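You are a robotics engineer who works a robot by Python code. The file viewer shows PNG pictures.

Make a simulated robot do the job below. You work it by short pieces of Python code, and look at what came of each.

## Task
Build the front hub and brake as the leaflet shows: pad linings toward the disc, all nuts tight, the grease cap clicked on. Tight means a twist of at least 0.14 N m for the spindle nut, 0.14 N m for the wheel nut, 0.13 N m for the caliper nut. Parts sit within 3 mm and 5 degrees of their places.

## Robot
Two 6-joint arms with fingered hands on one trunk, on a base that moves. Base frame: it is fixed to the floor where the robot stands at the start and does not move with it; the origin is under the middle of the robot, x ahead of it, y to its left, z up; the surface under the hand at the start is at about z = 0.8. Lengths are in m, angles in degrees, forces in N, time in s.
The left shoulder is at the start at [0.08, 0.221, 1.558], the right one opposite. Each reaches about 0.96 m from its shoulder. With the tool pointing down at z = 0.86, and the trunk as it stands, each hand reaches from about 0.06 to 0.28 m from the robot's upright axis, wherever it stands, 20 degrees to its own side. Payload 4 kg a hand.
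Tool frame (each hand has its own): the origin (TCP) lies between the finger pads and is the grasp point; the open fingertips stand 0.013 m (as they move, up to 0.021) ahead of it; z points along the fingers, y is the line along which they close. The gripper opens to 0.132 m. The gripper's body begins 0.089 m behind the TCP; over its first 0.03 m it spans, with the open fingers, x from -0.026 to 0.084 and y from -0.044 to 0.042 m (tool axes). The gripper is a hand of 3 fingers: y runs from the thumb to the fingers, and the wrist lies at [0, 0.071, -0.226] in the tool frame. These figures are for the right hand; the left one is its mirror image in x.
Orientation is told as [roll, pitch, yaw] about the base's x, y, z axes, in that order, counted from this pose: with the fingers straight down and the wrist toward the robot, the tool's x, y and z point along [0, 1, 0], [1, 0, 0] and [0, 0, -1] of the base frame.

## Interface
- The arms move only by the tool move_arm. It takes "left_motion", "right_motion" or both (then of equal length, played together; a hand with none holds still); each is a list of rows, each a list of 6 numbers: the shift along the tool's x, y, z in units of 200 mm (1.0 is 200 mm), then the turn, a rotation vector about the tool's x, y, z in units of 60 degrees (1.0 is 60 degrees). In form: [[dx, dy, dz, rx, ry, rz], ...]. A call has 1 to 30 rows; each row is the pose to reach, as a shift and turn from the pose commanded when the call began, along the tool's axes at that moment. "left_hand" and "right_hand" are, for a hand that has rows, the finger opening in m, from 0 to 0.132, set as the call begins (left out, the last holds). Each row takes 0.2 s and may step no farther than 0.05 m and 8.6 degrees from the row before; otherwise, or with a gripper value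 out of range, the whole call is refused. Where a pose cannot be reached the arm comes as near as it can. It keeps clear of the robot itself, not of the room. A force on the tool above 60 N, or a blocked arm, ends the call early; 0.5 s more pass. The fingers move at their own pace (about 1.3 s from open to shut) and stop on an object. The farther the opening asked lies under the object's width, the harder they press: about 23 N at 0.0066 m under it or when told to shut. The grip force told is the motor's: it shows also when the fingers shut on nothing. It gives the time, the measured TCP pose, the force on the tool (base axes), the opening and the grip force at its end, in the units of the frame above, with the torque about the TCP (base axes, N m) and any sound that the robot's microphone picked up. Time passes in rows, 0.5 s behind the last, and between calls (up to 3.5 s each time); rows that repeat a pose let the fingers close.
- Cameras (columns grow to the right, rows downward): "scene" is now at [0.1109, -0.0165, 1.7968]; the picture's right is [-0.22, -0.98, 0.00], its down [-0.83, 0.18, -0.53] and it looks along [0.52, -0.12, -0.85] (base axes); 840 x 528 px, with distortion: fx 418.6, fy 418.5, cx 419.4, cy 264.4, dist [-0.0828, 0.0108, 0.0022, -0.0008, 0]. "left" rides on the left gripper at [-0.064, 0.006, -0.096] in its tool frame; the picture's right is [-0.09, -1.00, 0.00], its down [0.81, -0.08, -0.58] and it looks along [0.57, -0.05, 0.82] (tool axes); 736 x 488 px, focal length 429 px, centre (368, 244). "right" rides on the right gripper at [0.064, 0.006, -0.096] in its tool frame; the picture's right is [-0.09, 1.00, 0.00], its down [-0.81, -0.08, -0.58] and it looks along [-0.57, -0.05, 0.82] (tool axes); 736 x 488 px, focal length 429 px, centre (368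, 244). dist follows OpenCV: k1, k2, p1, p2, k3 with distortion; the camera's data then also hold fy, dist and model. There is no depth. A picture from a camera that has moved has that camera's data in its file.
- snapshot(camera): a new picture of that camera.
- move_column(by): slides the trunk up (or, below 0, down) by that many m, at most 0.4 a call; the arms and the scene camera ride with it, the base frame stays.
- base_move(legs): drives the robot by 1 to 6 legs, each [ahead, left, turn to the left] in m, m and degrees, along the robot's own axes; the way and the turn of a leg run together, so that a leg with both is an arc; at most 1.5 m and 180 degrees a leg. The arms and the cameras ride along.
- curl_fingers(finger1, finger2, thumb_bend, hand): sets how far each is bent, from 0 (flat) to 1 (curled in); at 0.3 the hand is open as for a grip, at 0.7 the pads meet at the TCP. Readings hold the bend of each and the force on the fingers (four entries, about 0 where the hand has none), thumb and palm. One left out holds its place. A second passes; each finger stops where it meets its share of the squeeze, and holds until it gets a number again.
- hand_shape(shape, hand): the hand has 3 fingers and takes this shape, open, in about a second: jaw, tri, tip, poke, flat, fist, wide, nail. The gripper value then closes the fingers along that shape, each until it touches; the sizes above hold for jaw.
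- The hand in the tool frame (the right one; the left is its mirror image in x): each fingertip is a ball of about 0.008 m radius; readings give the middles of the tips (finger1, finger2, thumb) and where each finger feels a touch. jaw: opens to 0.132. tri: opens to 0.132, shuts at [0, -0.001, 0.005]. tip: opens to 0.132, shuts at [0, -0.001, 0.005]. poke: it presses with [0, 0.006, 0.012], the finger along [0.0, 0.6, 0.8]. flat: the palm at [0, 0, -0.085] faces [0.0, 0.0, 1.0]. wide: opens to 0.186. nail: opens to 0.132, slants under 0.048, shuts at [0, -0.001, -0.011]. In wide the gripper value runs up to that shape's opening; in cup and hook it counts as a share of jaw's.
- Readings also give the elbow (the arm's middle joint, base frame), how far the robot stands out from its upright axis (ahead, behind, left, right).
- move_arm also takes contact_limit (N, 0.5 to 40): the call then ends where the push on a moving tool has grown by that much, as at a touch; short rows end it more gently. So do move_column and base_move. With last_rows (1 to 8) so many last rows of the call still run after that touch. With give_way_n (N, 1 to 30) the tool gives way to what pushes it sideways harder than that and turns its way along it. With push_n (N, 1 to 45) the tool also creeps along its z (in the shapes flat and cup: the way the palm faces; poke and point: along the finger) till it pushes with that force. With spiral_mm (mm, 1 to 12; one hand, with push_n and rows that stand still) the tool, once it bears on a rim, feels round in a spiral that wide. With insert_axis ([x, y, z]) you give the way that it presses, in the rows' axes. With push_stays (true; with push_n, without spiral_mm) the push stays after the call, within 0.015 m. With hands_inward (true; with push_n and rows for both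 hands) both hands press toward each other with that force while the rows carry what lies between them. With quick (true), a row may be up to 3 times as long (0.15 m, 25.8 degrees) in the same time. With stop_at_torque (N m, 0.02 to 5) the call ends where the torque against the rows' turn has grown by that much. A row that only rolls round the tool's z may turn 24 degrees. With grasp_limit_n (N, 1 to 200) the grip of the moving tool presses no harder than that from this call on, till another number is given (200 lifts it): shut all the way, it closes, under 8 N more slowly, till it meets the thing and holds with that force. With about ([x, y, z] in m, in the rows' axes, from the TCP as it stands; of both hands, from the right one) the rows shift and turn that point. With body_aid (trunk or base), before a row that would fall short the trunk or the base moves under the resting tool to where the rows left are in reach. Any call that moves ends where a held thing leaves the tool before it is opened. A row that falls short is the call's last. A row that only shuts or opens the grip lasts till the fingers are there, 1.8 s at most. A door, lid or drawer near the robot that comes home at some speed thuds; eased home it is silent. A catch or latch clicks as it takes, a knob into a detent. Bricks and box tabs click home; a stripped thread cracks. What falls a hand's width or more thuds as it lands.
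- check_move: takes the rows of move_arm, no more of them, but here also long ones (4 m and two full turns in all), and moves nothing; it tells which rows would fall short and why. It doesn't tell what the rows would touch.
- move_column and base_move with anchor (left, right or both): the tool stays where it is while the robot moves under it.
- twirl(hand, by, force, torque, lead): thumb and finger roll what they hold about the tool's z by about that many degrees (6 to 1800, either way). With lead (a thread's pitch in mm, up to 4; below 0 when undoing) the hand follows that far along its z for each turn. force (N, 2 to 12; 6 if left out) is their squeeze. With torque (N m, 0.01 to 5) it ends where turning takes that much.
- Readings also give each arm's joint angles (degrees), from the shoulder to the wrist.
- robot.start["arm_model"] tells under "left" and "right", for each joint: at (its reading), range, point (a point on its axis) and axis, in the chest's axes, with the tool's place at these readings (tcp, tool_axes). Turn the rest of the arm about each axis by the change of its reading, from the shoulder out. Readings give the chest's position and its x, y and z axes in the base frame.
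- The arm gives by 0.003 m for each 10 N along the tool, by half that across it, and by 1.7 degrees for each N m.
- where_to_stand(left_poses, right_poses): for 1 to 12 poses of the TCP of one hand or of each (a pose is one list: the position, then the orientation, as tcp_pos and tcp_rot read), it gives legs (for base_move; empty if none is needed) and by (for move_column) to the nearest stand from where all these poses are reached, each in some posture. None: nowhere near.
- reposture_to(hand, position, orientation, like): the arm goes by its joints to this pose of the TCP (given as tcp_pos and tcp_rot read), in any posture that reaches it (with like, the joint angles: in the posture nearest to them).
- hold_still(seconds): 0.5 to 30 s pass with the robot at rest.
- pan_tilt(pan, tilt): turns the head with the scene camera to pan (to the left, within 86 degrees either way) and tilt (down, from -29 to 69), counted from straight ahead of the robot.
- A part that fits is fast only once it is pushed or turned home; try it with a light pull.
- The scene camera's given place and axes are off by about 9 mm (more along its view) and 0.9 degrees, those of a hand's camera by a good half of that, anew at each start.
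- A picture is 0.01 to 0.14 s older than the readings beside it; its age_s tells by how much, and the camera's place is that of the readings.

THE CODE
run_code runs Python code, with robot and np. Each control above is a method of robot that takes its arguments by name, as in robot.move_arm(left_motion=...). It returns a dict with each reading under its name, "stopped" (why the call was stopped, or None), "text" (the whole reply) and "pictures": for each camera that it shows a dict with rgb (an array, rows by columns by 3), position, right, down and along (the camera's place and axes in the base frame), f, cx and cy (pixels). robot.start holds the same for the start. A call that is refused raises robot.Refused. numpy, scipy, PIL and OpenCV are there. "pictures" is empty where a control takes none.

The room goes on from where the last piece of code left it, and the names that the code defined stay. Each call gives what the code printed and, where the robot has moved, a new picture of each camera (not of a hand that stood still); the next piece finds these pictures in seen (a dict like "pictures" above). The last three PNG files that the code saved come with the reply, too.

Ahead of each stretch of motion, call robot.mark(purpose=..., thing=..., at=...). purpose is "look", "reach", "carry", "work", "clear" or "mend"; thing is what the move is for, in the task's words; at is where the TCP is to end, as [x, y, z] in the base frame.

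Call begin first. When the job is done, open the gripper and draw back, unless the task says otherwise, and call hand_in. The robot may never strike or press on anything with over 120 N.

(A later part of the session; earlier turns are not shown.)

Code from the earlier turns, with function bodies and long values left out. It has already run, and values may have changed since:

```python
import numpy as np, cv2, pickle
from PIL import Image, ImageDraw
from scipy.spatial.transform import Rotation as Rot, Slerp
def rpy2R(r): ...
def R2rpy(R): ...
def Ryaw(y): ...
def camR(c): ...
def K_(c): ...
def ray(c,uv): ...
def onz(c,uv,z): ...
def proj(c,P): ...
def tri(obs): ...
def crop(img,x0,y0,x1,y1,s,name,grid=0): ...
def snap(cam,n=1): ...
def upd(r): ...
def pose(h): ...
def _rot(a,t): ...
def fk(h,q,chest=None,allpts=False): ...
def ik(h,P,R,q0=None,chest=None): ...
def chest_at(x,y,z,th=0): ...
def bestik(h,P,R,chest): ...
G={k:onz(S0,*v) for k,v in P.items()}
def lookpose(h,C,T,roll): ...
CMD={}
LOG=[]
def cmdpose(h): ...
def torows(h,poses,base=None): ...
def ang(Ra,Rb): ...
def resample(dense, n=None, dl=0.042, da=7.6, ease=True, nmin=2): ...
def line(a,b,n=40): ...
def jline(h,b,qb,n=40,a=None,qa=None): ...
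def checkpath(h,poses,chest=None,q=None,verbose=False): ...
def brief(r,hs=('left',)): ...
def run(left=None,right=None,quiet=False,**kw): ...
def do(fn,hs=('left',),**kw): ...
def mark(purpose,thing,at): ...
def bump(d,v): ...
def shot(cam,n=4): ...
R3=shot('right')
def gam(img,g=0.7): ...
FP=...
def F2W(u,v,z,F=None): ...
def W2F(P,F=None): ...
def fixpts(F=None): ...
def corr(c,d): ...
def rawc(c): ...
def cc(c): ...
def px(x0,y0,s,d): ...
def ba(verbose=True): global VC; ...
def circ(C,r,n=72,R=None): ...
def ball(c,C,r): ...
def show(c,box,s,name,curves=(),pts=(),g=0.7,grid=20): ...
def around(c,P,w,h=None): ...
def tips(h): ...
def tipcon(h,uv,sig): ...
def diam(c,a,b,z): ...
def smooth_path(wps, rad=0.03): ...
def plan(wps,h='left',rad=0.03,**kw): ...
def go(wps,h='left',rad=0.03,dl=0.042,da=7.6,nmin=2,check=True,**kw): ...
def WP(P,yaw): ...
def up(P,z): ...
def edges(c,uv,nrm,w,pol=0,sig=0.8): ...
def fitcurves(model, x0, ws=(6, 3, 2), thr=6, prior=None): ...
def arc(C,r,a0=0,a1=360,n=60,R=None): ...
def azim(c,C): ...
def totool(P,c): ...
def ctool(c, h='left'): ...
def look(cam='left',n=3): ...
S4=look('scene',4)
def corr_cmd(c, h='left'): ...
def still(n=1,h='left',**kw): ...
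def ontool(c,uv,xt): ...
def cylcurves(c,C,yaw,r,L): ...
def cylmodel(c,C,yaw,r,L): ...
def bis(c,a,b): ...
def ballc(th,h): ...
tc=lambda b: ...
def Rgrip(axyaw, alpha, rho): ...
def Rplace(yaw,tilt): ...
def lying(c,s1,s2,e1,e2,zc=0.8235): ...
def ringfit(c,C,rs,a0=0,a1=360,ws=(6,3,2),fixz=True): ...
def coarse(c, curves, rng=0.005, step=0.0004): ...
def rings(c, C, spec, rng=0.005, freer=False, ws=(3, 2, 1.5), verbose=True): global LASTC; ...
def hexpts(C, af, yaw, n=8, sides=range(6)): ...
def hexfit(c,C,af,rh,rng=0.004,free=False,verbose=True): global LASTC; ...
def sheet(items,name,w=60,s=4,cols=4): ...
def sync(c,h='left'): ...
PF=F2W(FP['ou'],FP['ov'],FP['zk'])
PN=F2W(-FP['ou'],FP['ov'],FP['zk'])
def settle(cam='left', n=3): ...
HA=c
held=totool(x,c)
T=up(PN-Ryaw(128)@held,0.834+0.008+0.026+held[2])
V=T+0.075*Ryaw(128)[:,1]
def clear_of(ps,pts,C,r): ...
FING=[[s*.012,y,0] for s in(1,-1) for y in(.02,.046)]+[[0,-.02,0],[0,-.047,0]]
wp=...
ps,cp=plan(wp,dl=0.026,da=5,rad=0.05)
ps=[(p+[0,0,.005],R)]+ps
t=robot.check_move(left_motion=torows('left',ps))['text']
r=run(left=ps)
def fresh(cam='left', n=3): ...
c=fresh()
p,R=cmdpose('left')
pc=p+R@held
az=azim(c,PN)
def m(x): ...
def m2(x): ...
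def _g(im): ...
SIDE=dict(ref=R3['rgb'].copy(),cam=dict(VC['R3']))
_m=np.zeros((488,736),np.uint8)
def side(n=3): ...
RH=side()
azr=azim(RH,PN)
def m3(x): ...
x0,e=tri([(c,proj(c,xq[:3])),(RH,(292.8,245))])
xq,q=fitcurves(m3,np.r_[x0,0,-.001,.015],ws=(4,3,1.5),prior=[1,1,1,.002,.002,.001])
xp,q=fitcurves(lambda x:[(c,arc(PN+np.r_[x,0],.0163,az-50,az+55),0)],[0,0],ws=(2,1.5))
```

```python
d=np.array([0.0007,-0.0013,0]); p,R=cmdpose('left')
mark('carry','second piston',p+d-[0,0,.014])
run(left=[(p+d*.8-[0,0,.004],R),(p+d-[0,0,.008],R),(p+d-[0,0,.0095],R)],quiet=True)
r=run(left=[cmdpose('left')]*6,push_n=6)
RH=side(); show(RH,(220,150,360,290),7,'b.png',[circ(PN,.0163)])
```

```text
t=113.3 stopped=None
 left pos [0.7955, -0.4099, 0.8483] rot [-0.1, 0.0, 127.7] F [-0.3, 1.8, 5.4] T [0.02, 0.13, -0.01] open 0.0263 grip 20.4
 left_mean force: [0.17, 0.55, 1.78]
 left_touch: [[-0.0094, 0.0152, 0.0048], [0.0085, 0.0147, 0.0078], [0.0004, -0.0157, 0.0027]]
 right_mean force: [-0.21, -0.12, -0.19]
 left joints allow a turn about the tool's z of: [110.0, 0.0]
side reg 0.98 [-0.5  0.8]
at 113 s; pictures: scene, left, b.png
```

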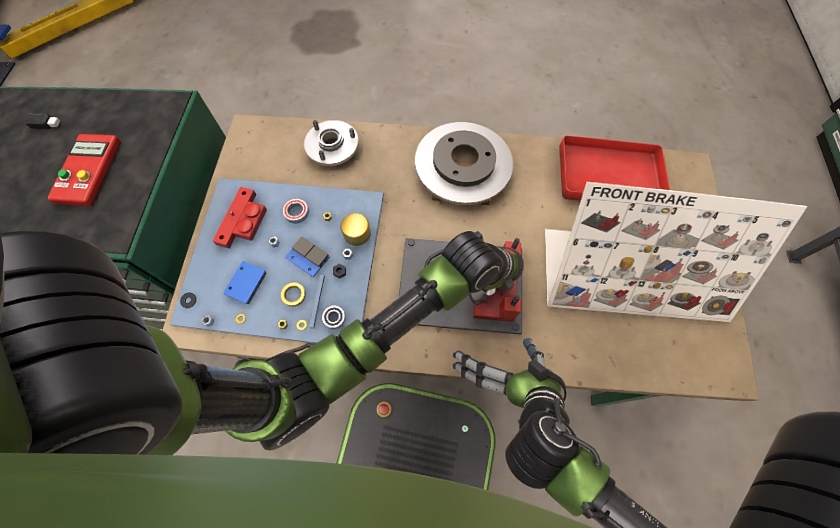

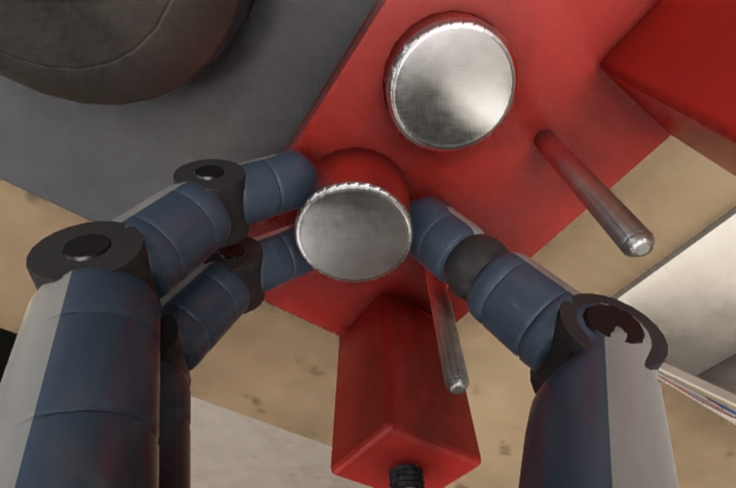

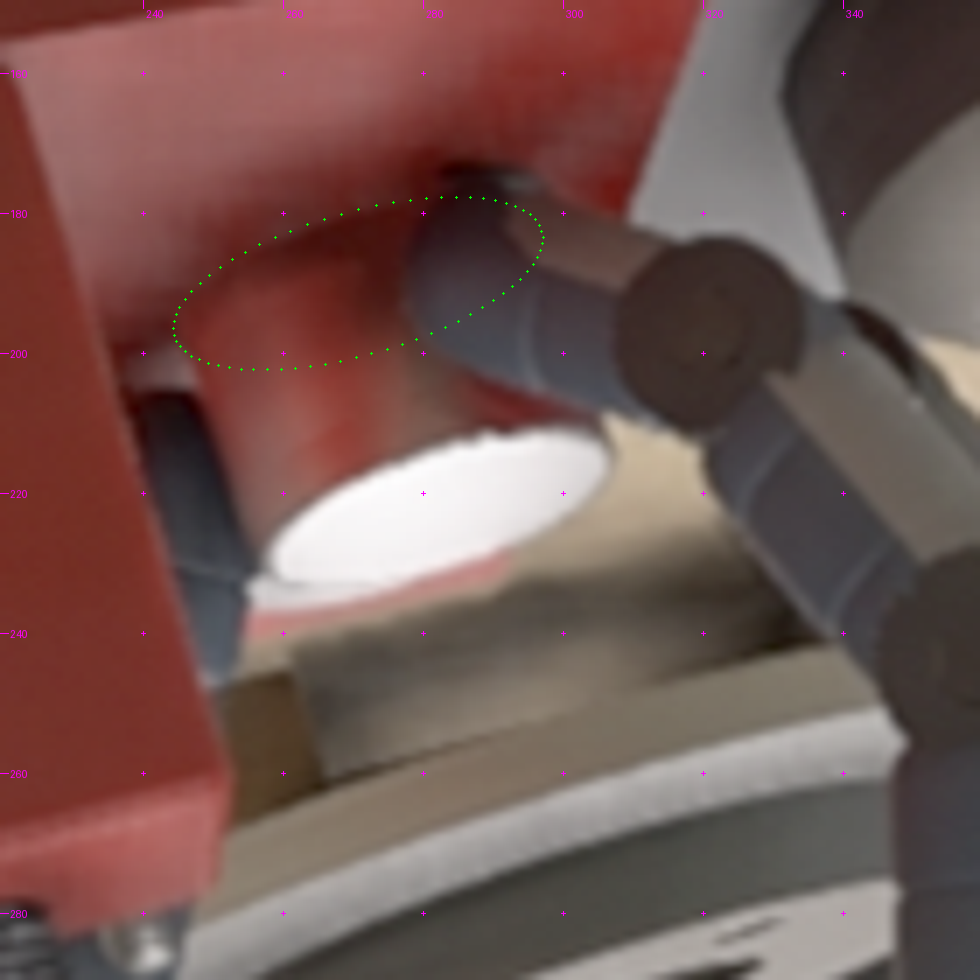

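```python
p,R=cmdpose('left')
mark('clear','second piston',p+[0,0,.03])
run(left=[(p+[0,0,.002],R),(p+[0,0,.004],R),(p+[0,0,.004],R),(p+[0,0,.014],R),(p+[0,0,.027],R),(p+[0,0,.033],R)],left_hand=0.044)
CMD.clear()
RH=side(); show(RH,(220,150,360,290),7,'b.png',[circ(up(PN,.8445),.015),circ(up(PF,.8445),.015)])
def reach_ok(P,R,via=True):
    o=ik('left',np.array(P),R,[20,0,0,100,40,-85,100])
    if o[1]>1: return None,o
    a=WP([0.82,-0.05,0.95],120); qa=ik('left',*a,[10,0,0,100,40,-85,100])[0]
    ps=resample(jline('left',a,qa),6,ease=False)+resample(jline('left',(np.array(P),R),o[0],a=a,qa=qa),10,ease=False)
    return robot.check_move(left_motion=torows('left',ps))['text'].startswith('every'),o
G['brgK']=onz(S4,(332.6,316.3),0.823)
for k in('seal','brgK','nutK','w2','b2','w1','n1','washer'):
    az=np.degrees(np.arctan2(G[k][1]+.12,G[k][0]-.459)); s=''
    for y in range(50,171,20):
        a,o=reach_ok(up(G[k],0.82),Ryaw(az+y)); b,_=reach_ok(up(G[k],0.86),Ryaw(az+y))
        s+=' %d:%s%s(%d,%d)'%(az+y,{None:'-',True:'Y',False:'n'}[a],{None:'-',True:'Y',False:'n'}[b],o[0][0],o[0][1])
    print(k,s)
```

```text
!! off from commanded left [-0.0008  0.0002 -0.003 ] 0.10000000000000002
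t=115.0 stopped=None
 left pos [0.7947, -0.4097, 0.8783] rot [-0.1, 0.1, 127.7] F [-0.4, 0.3, 1.1] T [-0.01, 0.01, -0.03] open 0.0436 grip 0.1
 left joints allow a turn about the tool's z of: [100.0, 0.0]
side reg 0.98 [0.1 0.4]
seal  76:--(34,-11) 96:Y-(38,-12) 116:YY(40,-15) 136:YY(41,-19) 156:YY(39,-22) 176:nn(35,-25) 196:nn(29,-27)
brgK  54:--(14,-19) 74:Y-(20,-20) 94:nn(22,-23) 114:nn(23,-27) 134:nn(22,-31) 154:nn(17,-34) 174:YY(9,-35)
nutK  56:--(14,-3) 76:YY(17,-4) 96:YY(18,-8) 116:YY(19,-12) 136:YY(17,-15) 156:YY(14,-18) 176:YY(9,-19)
w2  74:--(34,-21) 94:Y-(40,-22) 114:nn(43,-25) 134:nn(44,-29) 154:nn(43,-32) 174:nn(38,-36) 194:nn(29,-37)
b2  84:--(45,-20) 104:Y-(50,-20) 124:nn(53,-24) 144:nn(54,-27) 164:nn(52,-31) 184:nn(47,-34) 204:nn(39,-36)
w1  102:--(61,-10) 122:Y-(65,-11) 142:YY(67,-14) 162:YY(67,-18) 182:YY(65,-22) 202:YY(61,-25) 222:nn(55,-26)
n1  113:--(71,-4) 133:YY(74,-5) 153:YY(75,-8) 173:YY(76,-12) 193:YY(74,-16) 213:YY(71,-18) 233:YY(66,-20)
washer  113:--(70,8) 133:YY(72,5) 153:YY(73,2) 173:YY(73,-1) 193:YY(72,-5) 213:YY(69,-7) 233:YY(65,-9)
at 115 s; pictures: scene, left, b.png
```

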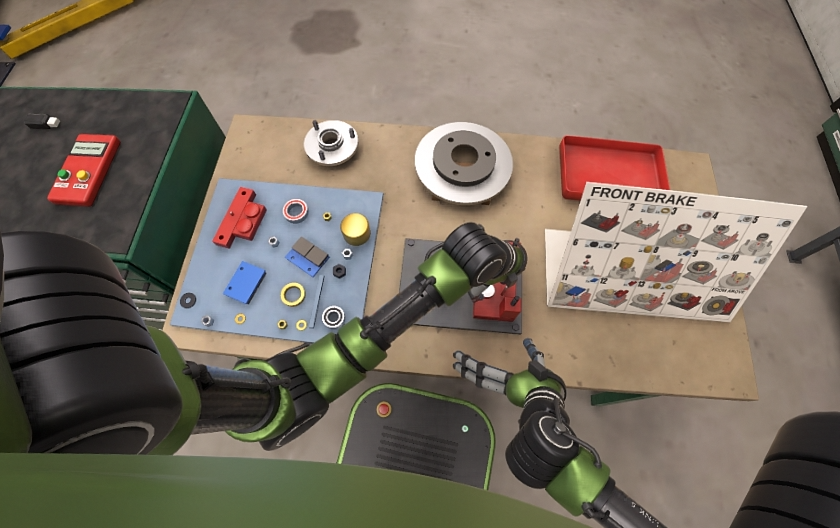

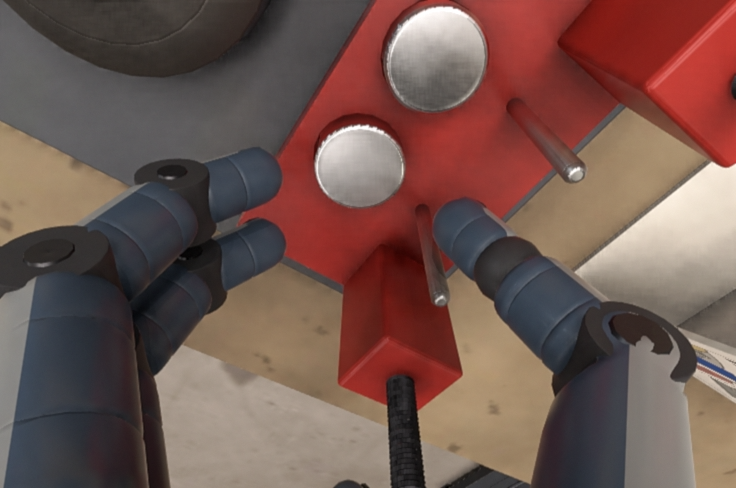

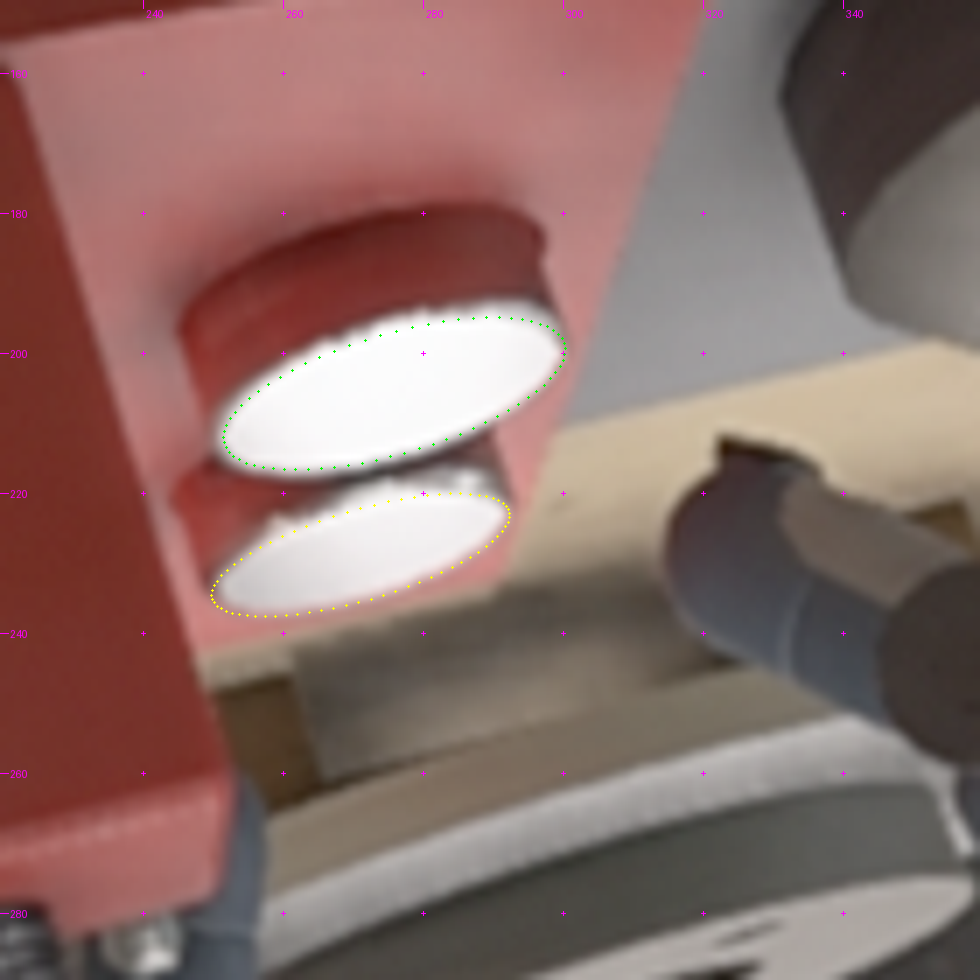

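```python
SM=look('scene',6)
def ortho(c,x0,x1,y0,y1,z,res,name=None,marks=()):
    X,Y=np.meshgrid(np.arange(x1,x0,-res),np.arange(y1,y0,-res),indexing='ij'); uv=proj(c,np.c_[X.ravel(),Y.ravel(),np.full(X.size,z)]).astype(np.float32)
    im=Image.fromarray(gam(cv2.remap(c['rgb'],uv[:,0].reshape(X.shape),uv[:,1].reshape(X.shape),cv2.INTER_CUBIC))); d=ImageDraw.Draw(im)
    T=lambda P:((y1-P[1])/res,(x1-P[0])/res)
    for x in np.arange(np.ceil(x0*50)/50,x1,.02):
        d.text((2,T((x,0))[1]-5),'%.2f'%x,fill=(255,0,255))
        for y in np.arange(np.ceil(y0*50)/50,y1,.02): a,b=T((x,y)); d.ellipse([a-1,b-1,a+1,b+1],fill=(255,0,255))
    for y in np.arange(np.ceil(y0*50)/50,y1,.02): d.text((T((0,y))[0]-12,2),'%.2f'%y,fill=(255,0,255))
    for P in marks: d.line([T(p) for p in P],fill=(0,200,0))
    if name: im.save(name)
    return im
ortho(SM,0.56,0.96,-0.18,0.28,0.81,0.00033,'a.png')
def m(x): return [(k,arc(x[:3],r),0) for k in (VC['LB'],VC['H2'],HA) for r in x[4:6]]+[(k,arc(up(x,x[3]),x[4],azim(k,x[:3])-60,azim(k,x[:3])+60),0) for k in (VC['LB'],HA)]
print(fitcurves(m,np.r_[G['seal'],.807,.026,.0182],ws=(3,2,1.5)))
```

```text
(array([0.6997, 0.    , 0.8182, 0.8087, 0.026 , 0.0183]), 'inl 388/480 med 0.21')
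at 115 s; pictures: a.png
```

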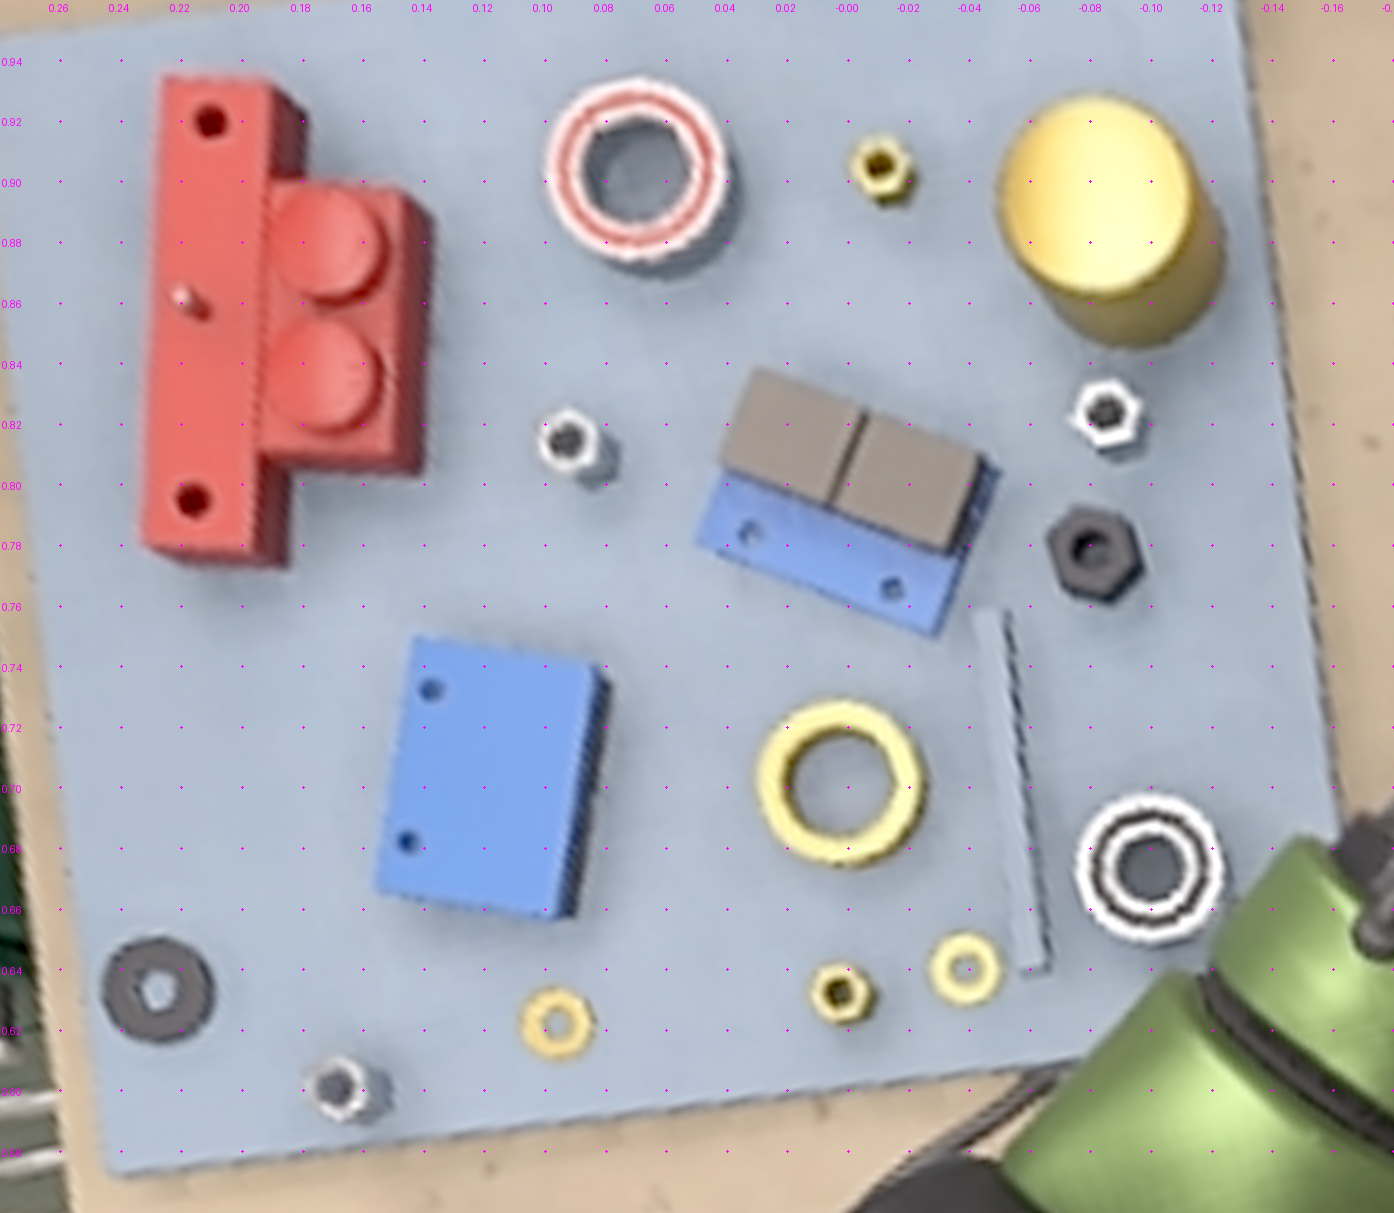

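```python
p,R=cmdpose('left')
mark('clear','second piston',[0.78,-0.36,0.965])
go([WP(up(p,0.945),126),WP([0.785,-0.385,0.965],122)],rad=0.03)
T=up(G['seal'],0.845)
mark('reach','seal',up(T,0.812))
r=do('hand_shape',shape='nail',hand='left'); print(r['left_fingertips'])
r=go([WP([0.775,-0.22,0.965],118),WP([0.72,-0.02,0.89],134),WP(T,138)],rad=0.06,left_hand=0.062)
print(r['left_fingertips'],r['left_bend'])
```

```text
t=116.1 stopped=None
 left pos [0.7849, -0.3842, 0.965] rot [-0.2, 0.4, 122.2] F [0.8, 0.9, 0.2] T [0.0, 0.04, 0.0] open 0.0442 grip 0.1
 left joints allow a turn about the tool's z of: [70.0, -10.0]
t=117.0 stopped=None
 left pos [0.7873, -0.3852, 0.9635] rot [0.0, 0.3, 122.2] F [-0.7, 0.1, 0.6] T [0.0, 0.01, -0.04] open 0.1320 grip 0.0
[[-0.0119, 0.0719, 0.0065], [0.0121, 0.072, 0.0064], [0.0003, -0.0742, 0.0056]]
!! off from commanded left [-0.0019  0.0004 -0.0023] 0.36055500081778613
t=120.0 stopped=None
 left pos [0.6978, 0.0005, 0.8427] rot [0.3, 0.2, 138.0] F [0.3, 0.3, -0.1] T [0.0, -0.02, -0.03] open 0.0624 grip 0.1
 left joints allow a turn about the tool's z of: [40.0, -10.0]
[[-0.0122, 0.0389, -0.0008], [0.0117, 0.0392, -0.0005], [0.0004, -0.0395, -0.0021]] [0.52, 0.52, 0.48]
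at 120 s; pictures: scene, left
```

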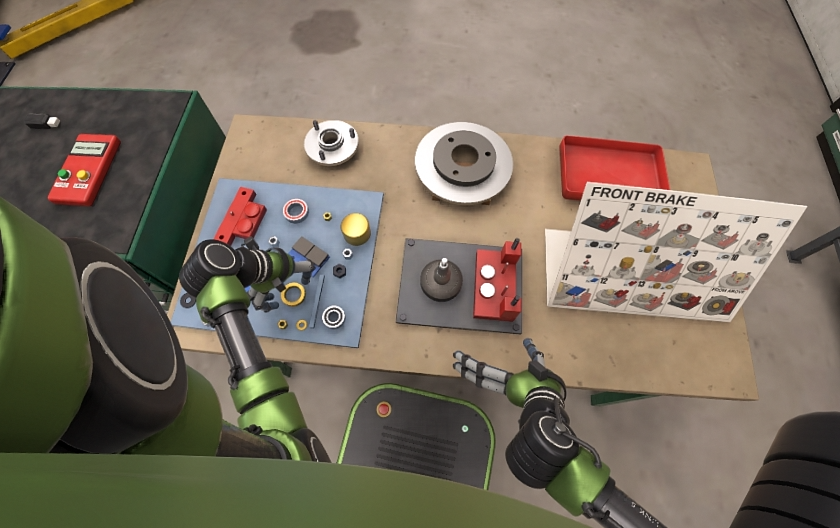

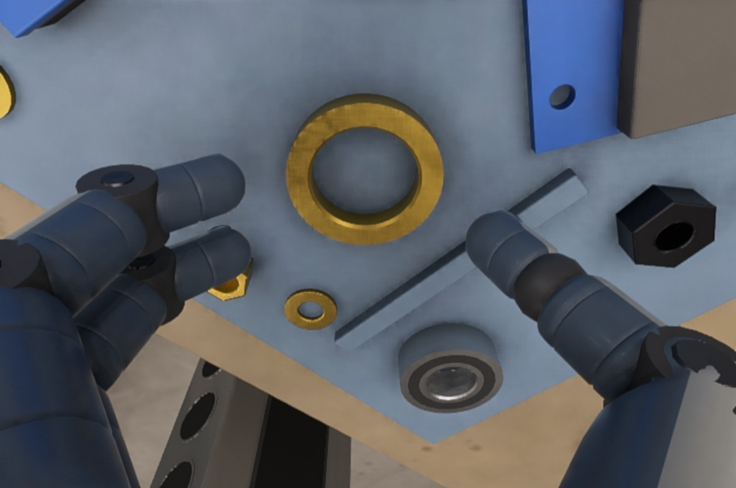

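```python
c=fresh(); sync(c); HS=c
x=rings(c,G['seal'],[(.026,0),(.0183,0)],rng=.003)
Rt=Ryaw(138); T=up(x-Rt@np.array([0,0.001,0]),0.8195)
mark('reach','seal',up(T,0.814))
go([(up(T,0.832),Rt),(T,Rt)],rad=0.008,dl=0.015,nmin=3)
r=still(4,push_n=3); print(r['left_fingertips'],r['left_finger forces'])
r=still(3,push_n=3,left_hand=0.0,grasp_limit_n=6); print(r['left_fingertips'],r['left_finger forces'])
K1=look(n=1)
p,R=cmdpose('left')
mark('carry','seal',p+[0,0,.016])
r=run(left=[(p+[0,0,.008],R),(p+[0,0,.016],R)]); print(r['left_fingertips'],r['left_finger forces'])
K2=look(n=1)
Image.fromarray(np.hstack([np.array(crop(gam(k['rgb']),220,120,500,340,3,None,20)) for k in(K1,K2)])).save('a.png')
```

```text
rings [ 0.6993 -0.0005  0.8182] [] inl 68/120 med 0.40
t=121.1 stopped=None
 left pos [0.7019, 0.0001, 0.8198] rot [0.0, -0.2, 138.3] F [0.8, 0.6, 0.1] T [0.01, 0.01, 0.0] open 0.0624 grip 0.1
 left joints allow a turn about the tool's z of: [50.0, -20.0]
t=122.2 stopped=None
 left pos [0.7007, -0.0018, 0.8167] rot [-0.1, -0.2, 138.3] F [0.1, 0.1, 1.6] T [-0.07, -0.02, 0.02] open 0.0624 grip 0.0
 left_mean force: [0.17, -0.04, 0.17]
 left_touch: [-, -, [0.0013, -0.0433, 0.0081]]
 right_mean force: [0.1, 0.11, -0.33]
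 left joints allow a turn about the tool's z of: [50.0, -20.0]
[[-0.0122, 0.0389, -0.0008], [0.0117, 0.0392, -0.0005], [0.0004, -0.0395, -0.0021]] [0.0, 0.1, 0.0, 0.1, 1.4, 0.0]
t=126.6 stopped=None
 left pos [0.7026, 0.0006, 0.8137] rot [-0.1, -0.1, 138.3] F [-0.3, -0.4, 3.6] T [-0.03, -0.05, -0.01] open 0.0038 grip 5.9
 left_mean force: [-0.15, -0.2, 1.64]
 left_touch: [-, -, [-0.0002, -0.012, -0.0047]]
 right_mean force: [0.04, 0.22, 0.31]
 left joints allow a turn about the tool's z of: [50.0, -20.0]
[[-0.012, 0.0011, -0.012], [0.0118, 0.0013, -0.0121], [-0.0006, -0.014, -0.0151]] [0.0, 0.0, 0.1, 0.0, 3.3, 0.0]
!! off from commanded left [-0.0016 -0.0035 -0.0025] 0.14142134726243155
t=127.6 stopped=None
 left pos [0.701, -0.0029, 0.8272] rot [0.0, -0.2, 138.3] F [-0.1, 0.3, 0.7] T [-0.01, 0.0, 0.01] open 0.0001 grip 0.1
 left joints allow a turn about the tool's z of: [50.0, -20.0]
[[-0.0122, 0.004, -0.0111], [0.0123, 0.0044, -0.0109], [0.0, -0.0119, -0.0107]] [0.1, 0.1, 0.1, 0.1, 0.0, 0.0]
at 128 s; pictures: scene, left, a.png
```

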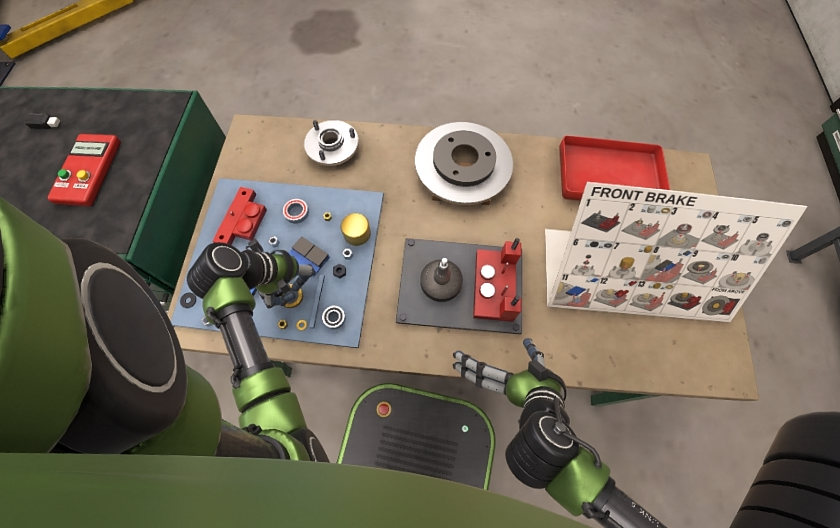

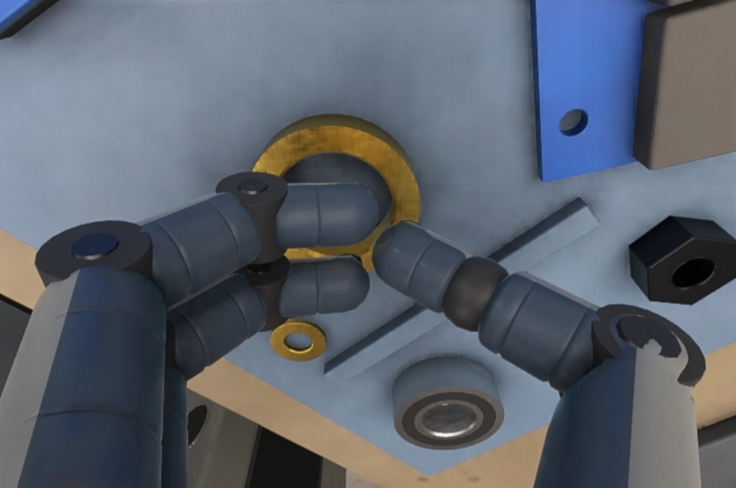

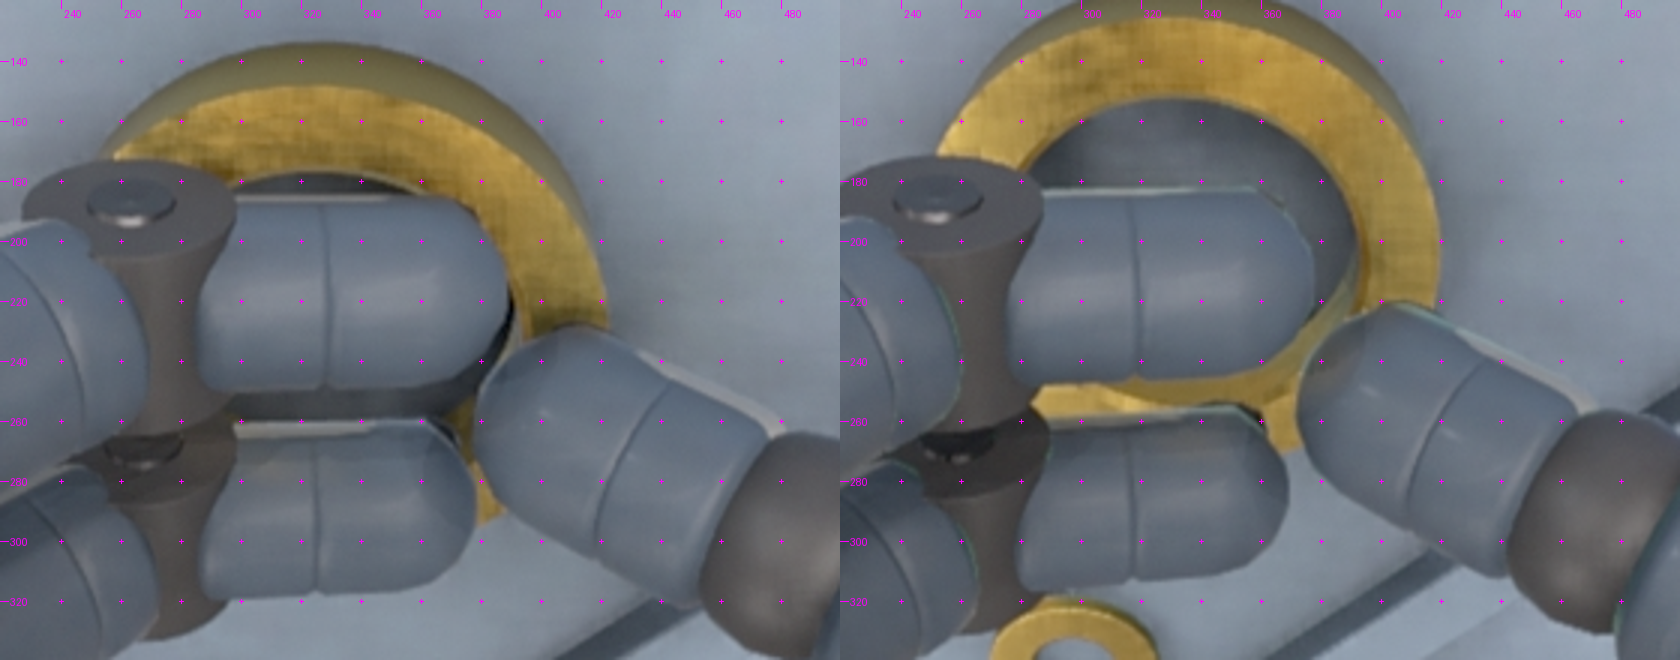

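```python
CMD.clear(); p,R=cmdpose('left')
T=np.array([0.694,0.005,0.852])
mark('mend','seal',T)
run(left=[(p*.5+T*.5,R),(T,R)],quiet=True)
r=do('hand_shape',shape='tip',hand='left')
c=look(); sync(c)
x=rings(c,[.694,.005,.8182],[(.026,0),(.0183,0)],rng=.008); show(c,around(c,x,100),5,'a.png',LASTC)
```

```text
t=129.5 stopped=None
 left pos [0.6959, 0.0078, 0.8518] rot [0.0, -0.2, 138.3] F [0.1, 0.3, -0.3] T [0.0, 0.0, 0.01] open 0.1297 grip 0.0
rings [0.6955 0.0041 0.8182] [] inl 61/120 med 0.63
at 130 s; pictures: scene, left, a.png
```

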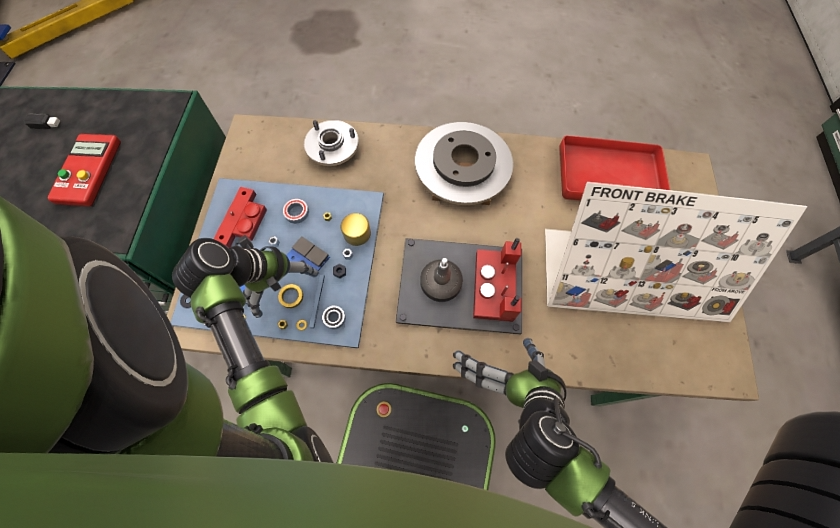

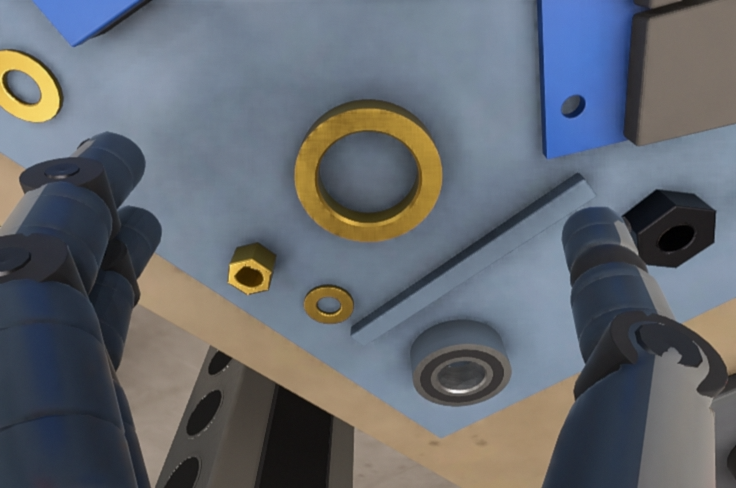

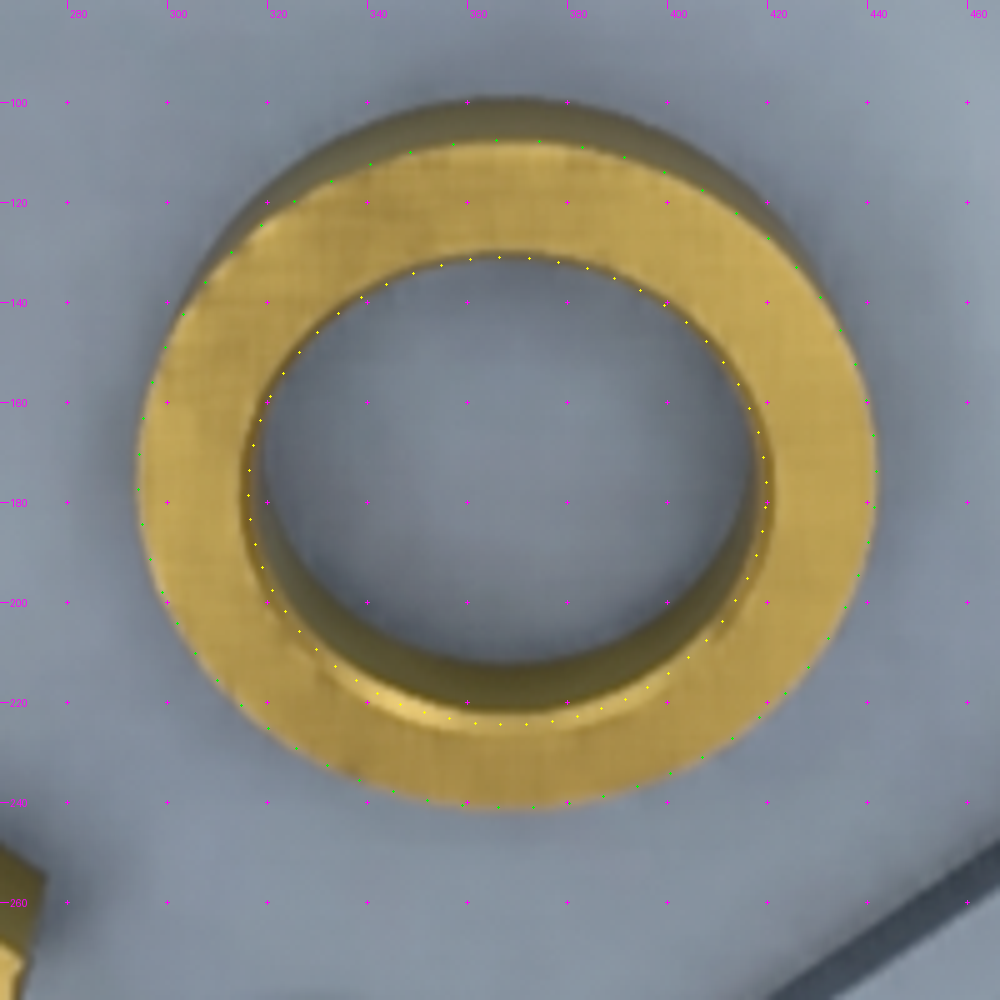

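```python
Rt=Ryaw(138); T=up(x-Rt@np.array([0,0.001,0]),0.8245)
mark('reach','seal',up(T,0.821))
p=cmdpose('left')[0]
run(left=[(up(T,z),Rt) for z in (0.850,0.846,0.840,0.833,0.827,0.8245)],left_hand=0.059)
r=still(4,push_n=4); print(r['left_fingertips'],r['left_finger forces'])
r=still(3,push_n=4,left_hand=0.0,grasp_limit_n=8); print(r['left_fingertips'],r['left_finger forces'])
K1=look(n=1)
p,R=cmdpose('left')
mark('carry','seal',p+[0,0,.014])
r=run(left=[(p+[0,0,.007],R),(p+[0,0,.014],R)]); print(r['left_fingertips'],r['left_finger forces'])
K2=look(n=1)
Image.fromarray(np.hstack([np.array(crop(gam(k['rgb']),220,120,500,340,3,None,20)) for k in(K1,K2)])).save('a.png')
```

```text
t=131.4 stopped=None
 left pos [0.6952, 0.0036, 0.8257] rot [0.2, 0.1, 137.7] F [0.0, 0.0, 0.2] T [0.0, -0.02, -0.03] open 0.0582 grip 0.0
 left joints allow a turn about the tool's z of: [40.0, -10.0]
t=132.4 stopped=None
 left pos [0.6943, 0.0033, 0.8221] rot [0.2, 0.0, 137.8] F [-0.3, -0.3, 4.6] T [0.04, 0.09, -0.01] open 0.0596 grip 0.1
 left_mean force: [-0.19, 0.15, 1.62]
 left_touch: [[-0.0138, 0.0383, 0.0136], [0.0116, 0.039, 0.0145], [-0.0009, -0.0434, 0.0139]]
 right_mean force: [-0.08, -0.16, -0.05]
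 left joints allow a turn about the tool's z of: [50.0, -20.0]
[[-0.0122, 0.0369, 0.0045], [0.0121, 0.0378, 0.0046], [-0.0009, -0.0393, 0.0038]] [0.5, 2.6, 0.1, 0.0, 1.7, 0.0]
t=133.7 stopped=None
 left pos [0.6945, 0.0035, 0.8219] rot [0.1, -0.1, 137.8] F [-0.6, 1.0, 4.1] T [0.08, 0.11, 0.03] open 0.0472 grip 7.7
 left_mean force: [-0.04, 0.1, 4.53]
 left_touch: [[-0.0111, 0.0277, 0.0114], [0.0093, 0.0273, 0.009], [-0.0019, -0.0249, 0.0045]]
 right_mean force: [0.08, 0.14, 0.09]
 left joints allow a turn about the tool's z of: [50.0, -20.0]
[[-0.0121, 0.0307, 0.0057], [0.0118, 0.0304, 0.0051], [0.0003, -0.0324, 0.0044]] [4.5, 3.5, 0.0, 0.1, 3.7, 0.0]
t=134.8 stopped=None
 left pos [0.6969, 0.0025, 0.8354] rot [0.2, 0.1, 137.9] F [-0.3, -0.5, -0.1] T [0.0, -0.03, 0.03] open 0.0454 grip 7.7
 left_touch: [[-0.0104, 0.0249, 0.005], [0.0102, 0.0242, 0.0056], [-0.0016, -0.0238, 0.0045]]
 left joints allow a turn about the tool's z of: [40.0, -10.0]
[[-0.0121, 0.0307, 0.0057], [0.0118, 0.0304, 0.0051], [-0.0004, -0.0309, 0.0041]] [3.7, 3.2, 0.1, 0.1, 6.5, 0.1]
at 135 s; pictures: scene, left, a.png
```

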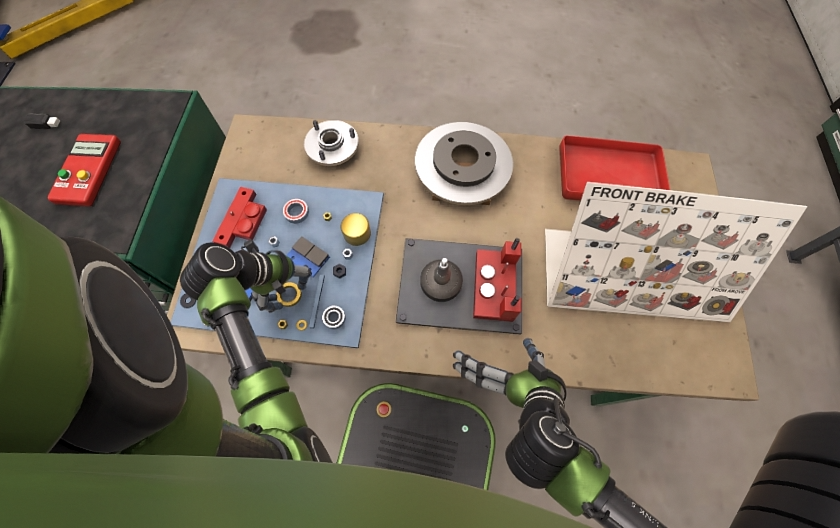

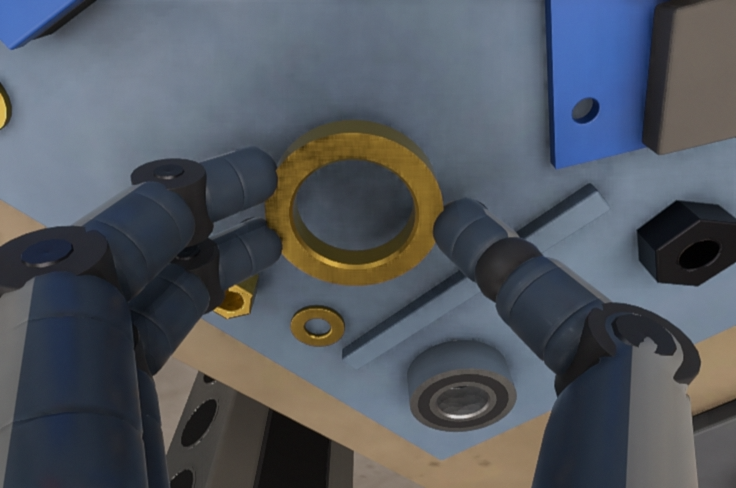

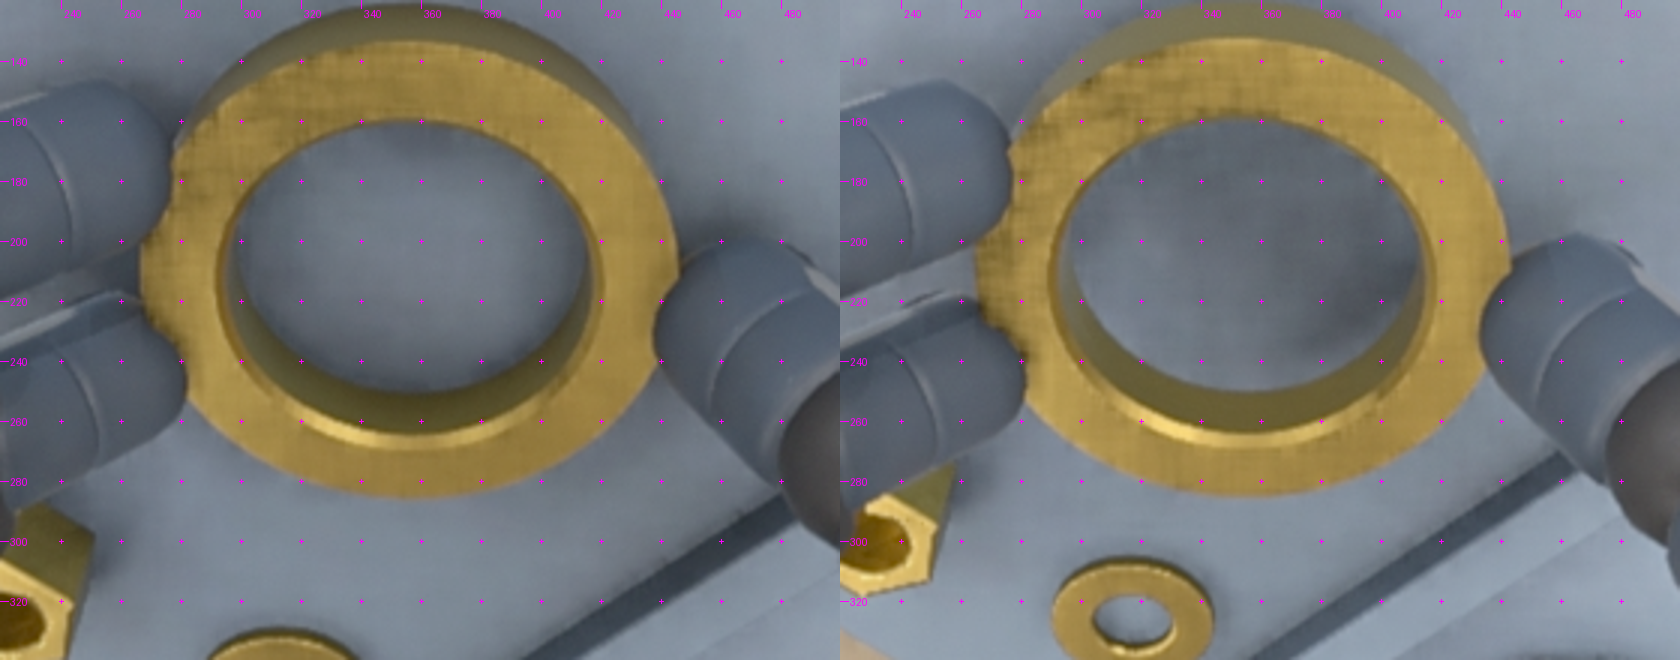

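```python
c=fresh(); sync(c); p,R=cmdpose('left')
x=rings(c,p+R@[0,0,0.004],[(.026,0,-70,70),(.026,0,130,230),(.0187,0,-90,90)],rng=.003); held=totool(x,c); print(held)
SP=F2W(0,0,0)
T=up(SP-Ryaw(110)@held,0.957)
mark('carry','seal',up(T,0.856))
go([WP(up(p,0.86)+[0.01,-0.01,0],134),WP([0.765,-0.13,0.935],120),WP([0.79,-0.23,0.96],113),WP(T,110)],rad=0.04,dl=0.024,da=5)
```

```text
rings [0.695  0.0044 0.8323] [] inl 154/180 med 0.29
[-0.0008  0.0016  0.004 ]
t=138.6 stopped=None
 left pos [0.802, -0.3092, 0.9554] rot [0.2, -0.4, 109.9] F [-0.5, 0.0, -0.7] T [0.0, 0.0, -0.01] open 0.0453 grip 7.8
 left_touch: [[-0.0096, 0.0256, 0.0046], [0.0101, 0.0249, 0.0055], [-0.0008, -0.0247, 0.0045]]
 left joints allow a turn about the tool's z of: [50.0, -30.0]
at 139 s; pictures: scene, left
```

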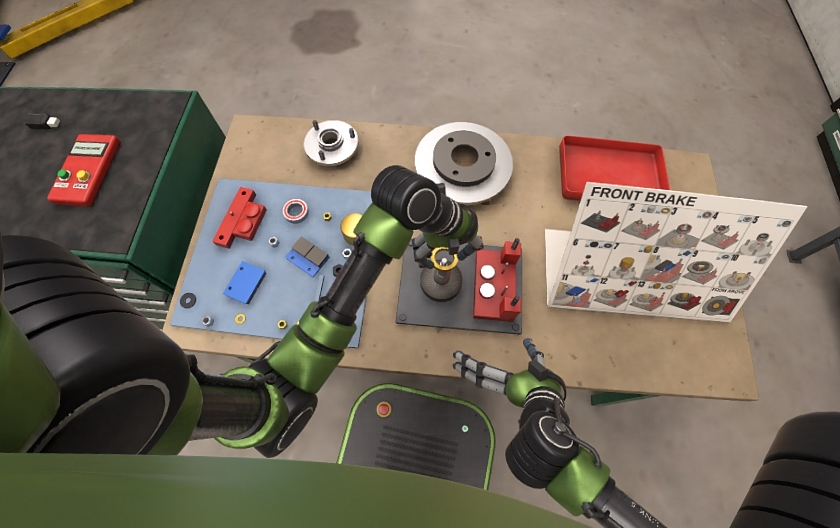

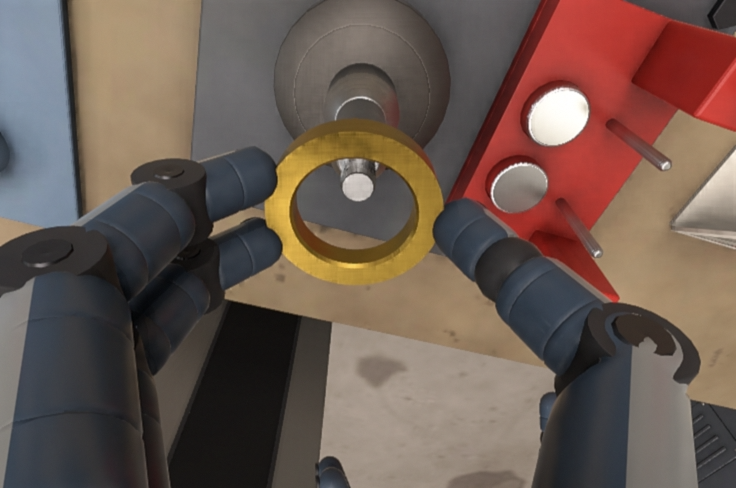

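```python
c=fresh(); sync(c); p,R=cmdpose('left'); RH=side()
xs=rings(c,p+R@held,[(.026,0,-70,70),(.026,0,130,230),(.0187,0,-90,90)],rng=.002); cs=LASTC
xt=rings(c,up(SP,FP['zsp']),[(.0048,0,70,290)],rng=.003,freer=True); ct_=LASTC
xb=rings(c,up(SP,.8305),[(.045,0,45,115),(.045,0,-115,-45)],rng=.003,freer=True); cb=LASTC
xc=rings(c,up(SP,.841),[(.033,0,-110,110)],rng=.003,freer=True); cb+=LASTC
print('seal - tip',xs-xt,'seal-base',xs-xb)
show(c,(250,0,470,300),4,'a.png',cs+ct_+cb)
show(RH,(330,140,530,370),5,'b.png',[circ(xs,.026),circ(xs-[0,0,.01],.026)]+[circ(F2W(0,0,z),r) for r,z in [(.0165,.841),(.0165,.866),(.0115,.876),(.0115,.909),(.006,.934),(.033,.841)]])
```

```text
side reg 0.99 [-0.   0.3]
rings [ 0.8023 -0.3073  0.9518] [] inl 145/180 med 0.28
rings [ 0.8027 -0.3078  0.9338] [0.005] inl 60/60 med 0.08
rings [ 0.8032 -0.3074  0.8305] [0.0457 0.0459] inl 120/120 med 0.14
rings [ 0.8031 -0.3082  0.841 ] [0.0342] inl 53/60 med 0.29
seal - tip [-0.0005  0.0005  0.018 ] seal-base [-0.0009  0.0001  0.1213]
at 139 s; pictures: a.png, b.png
```

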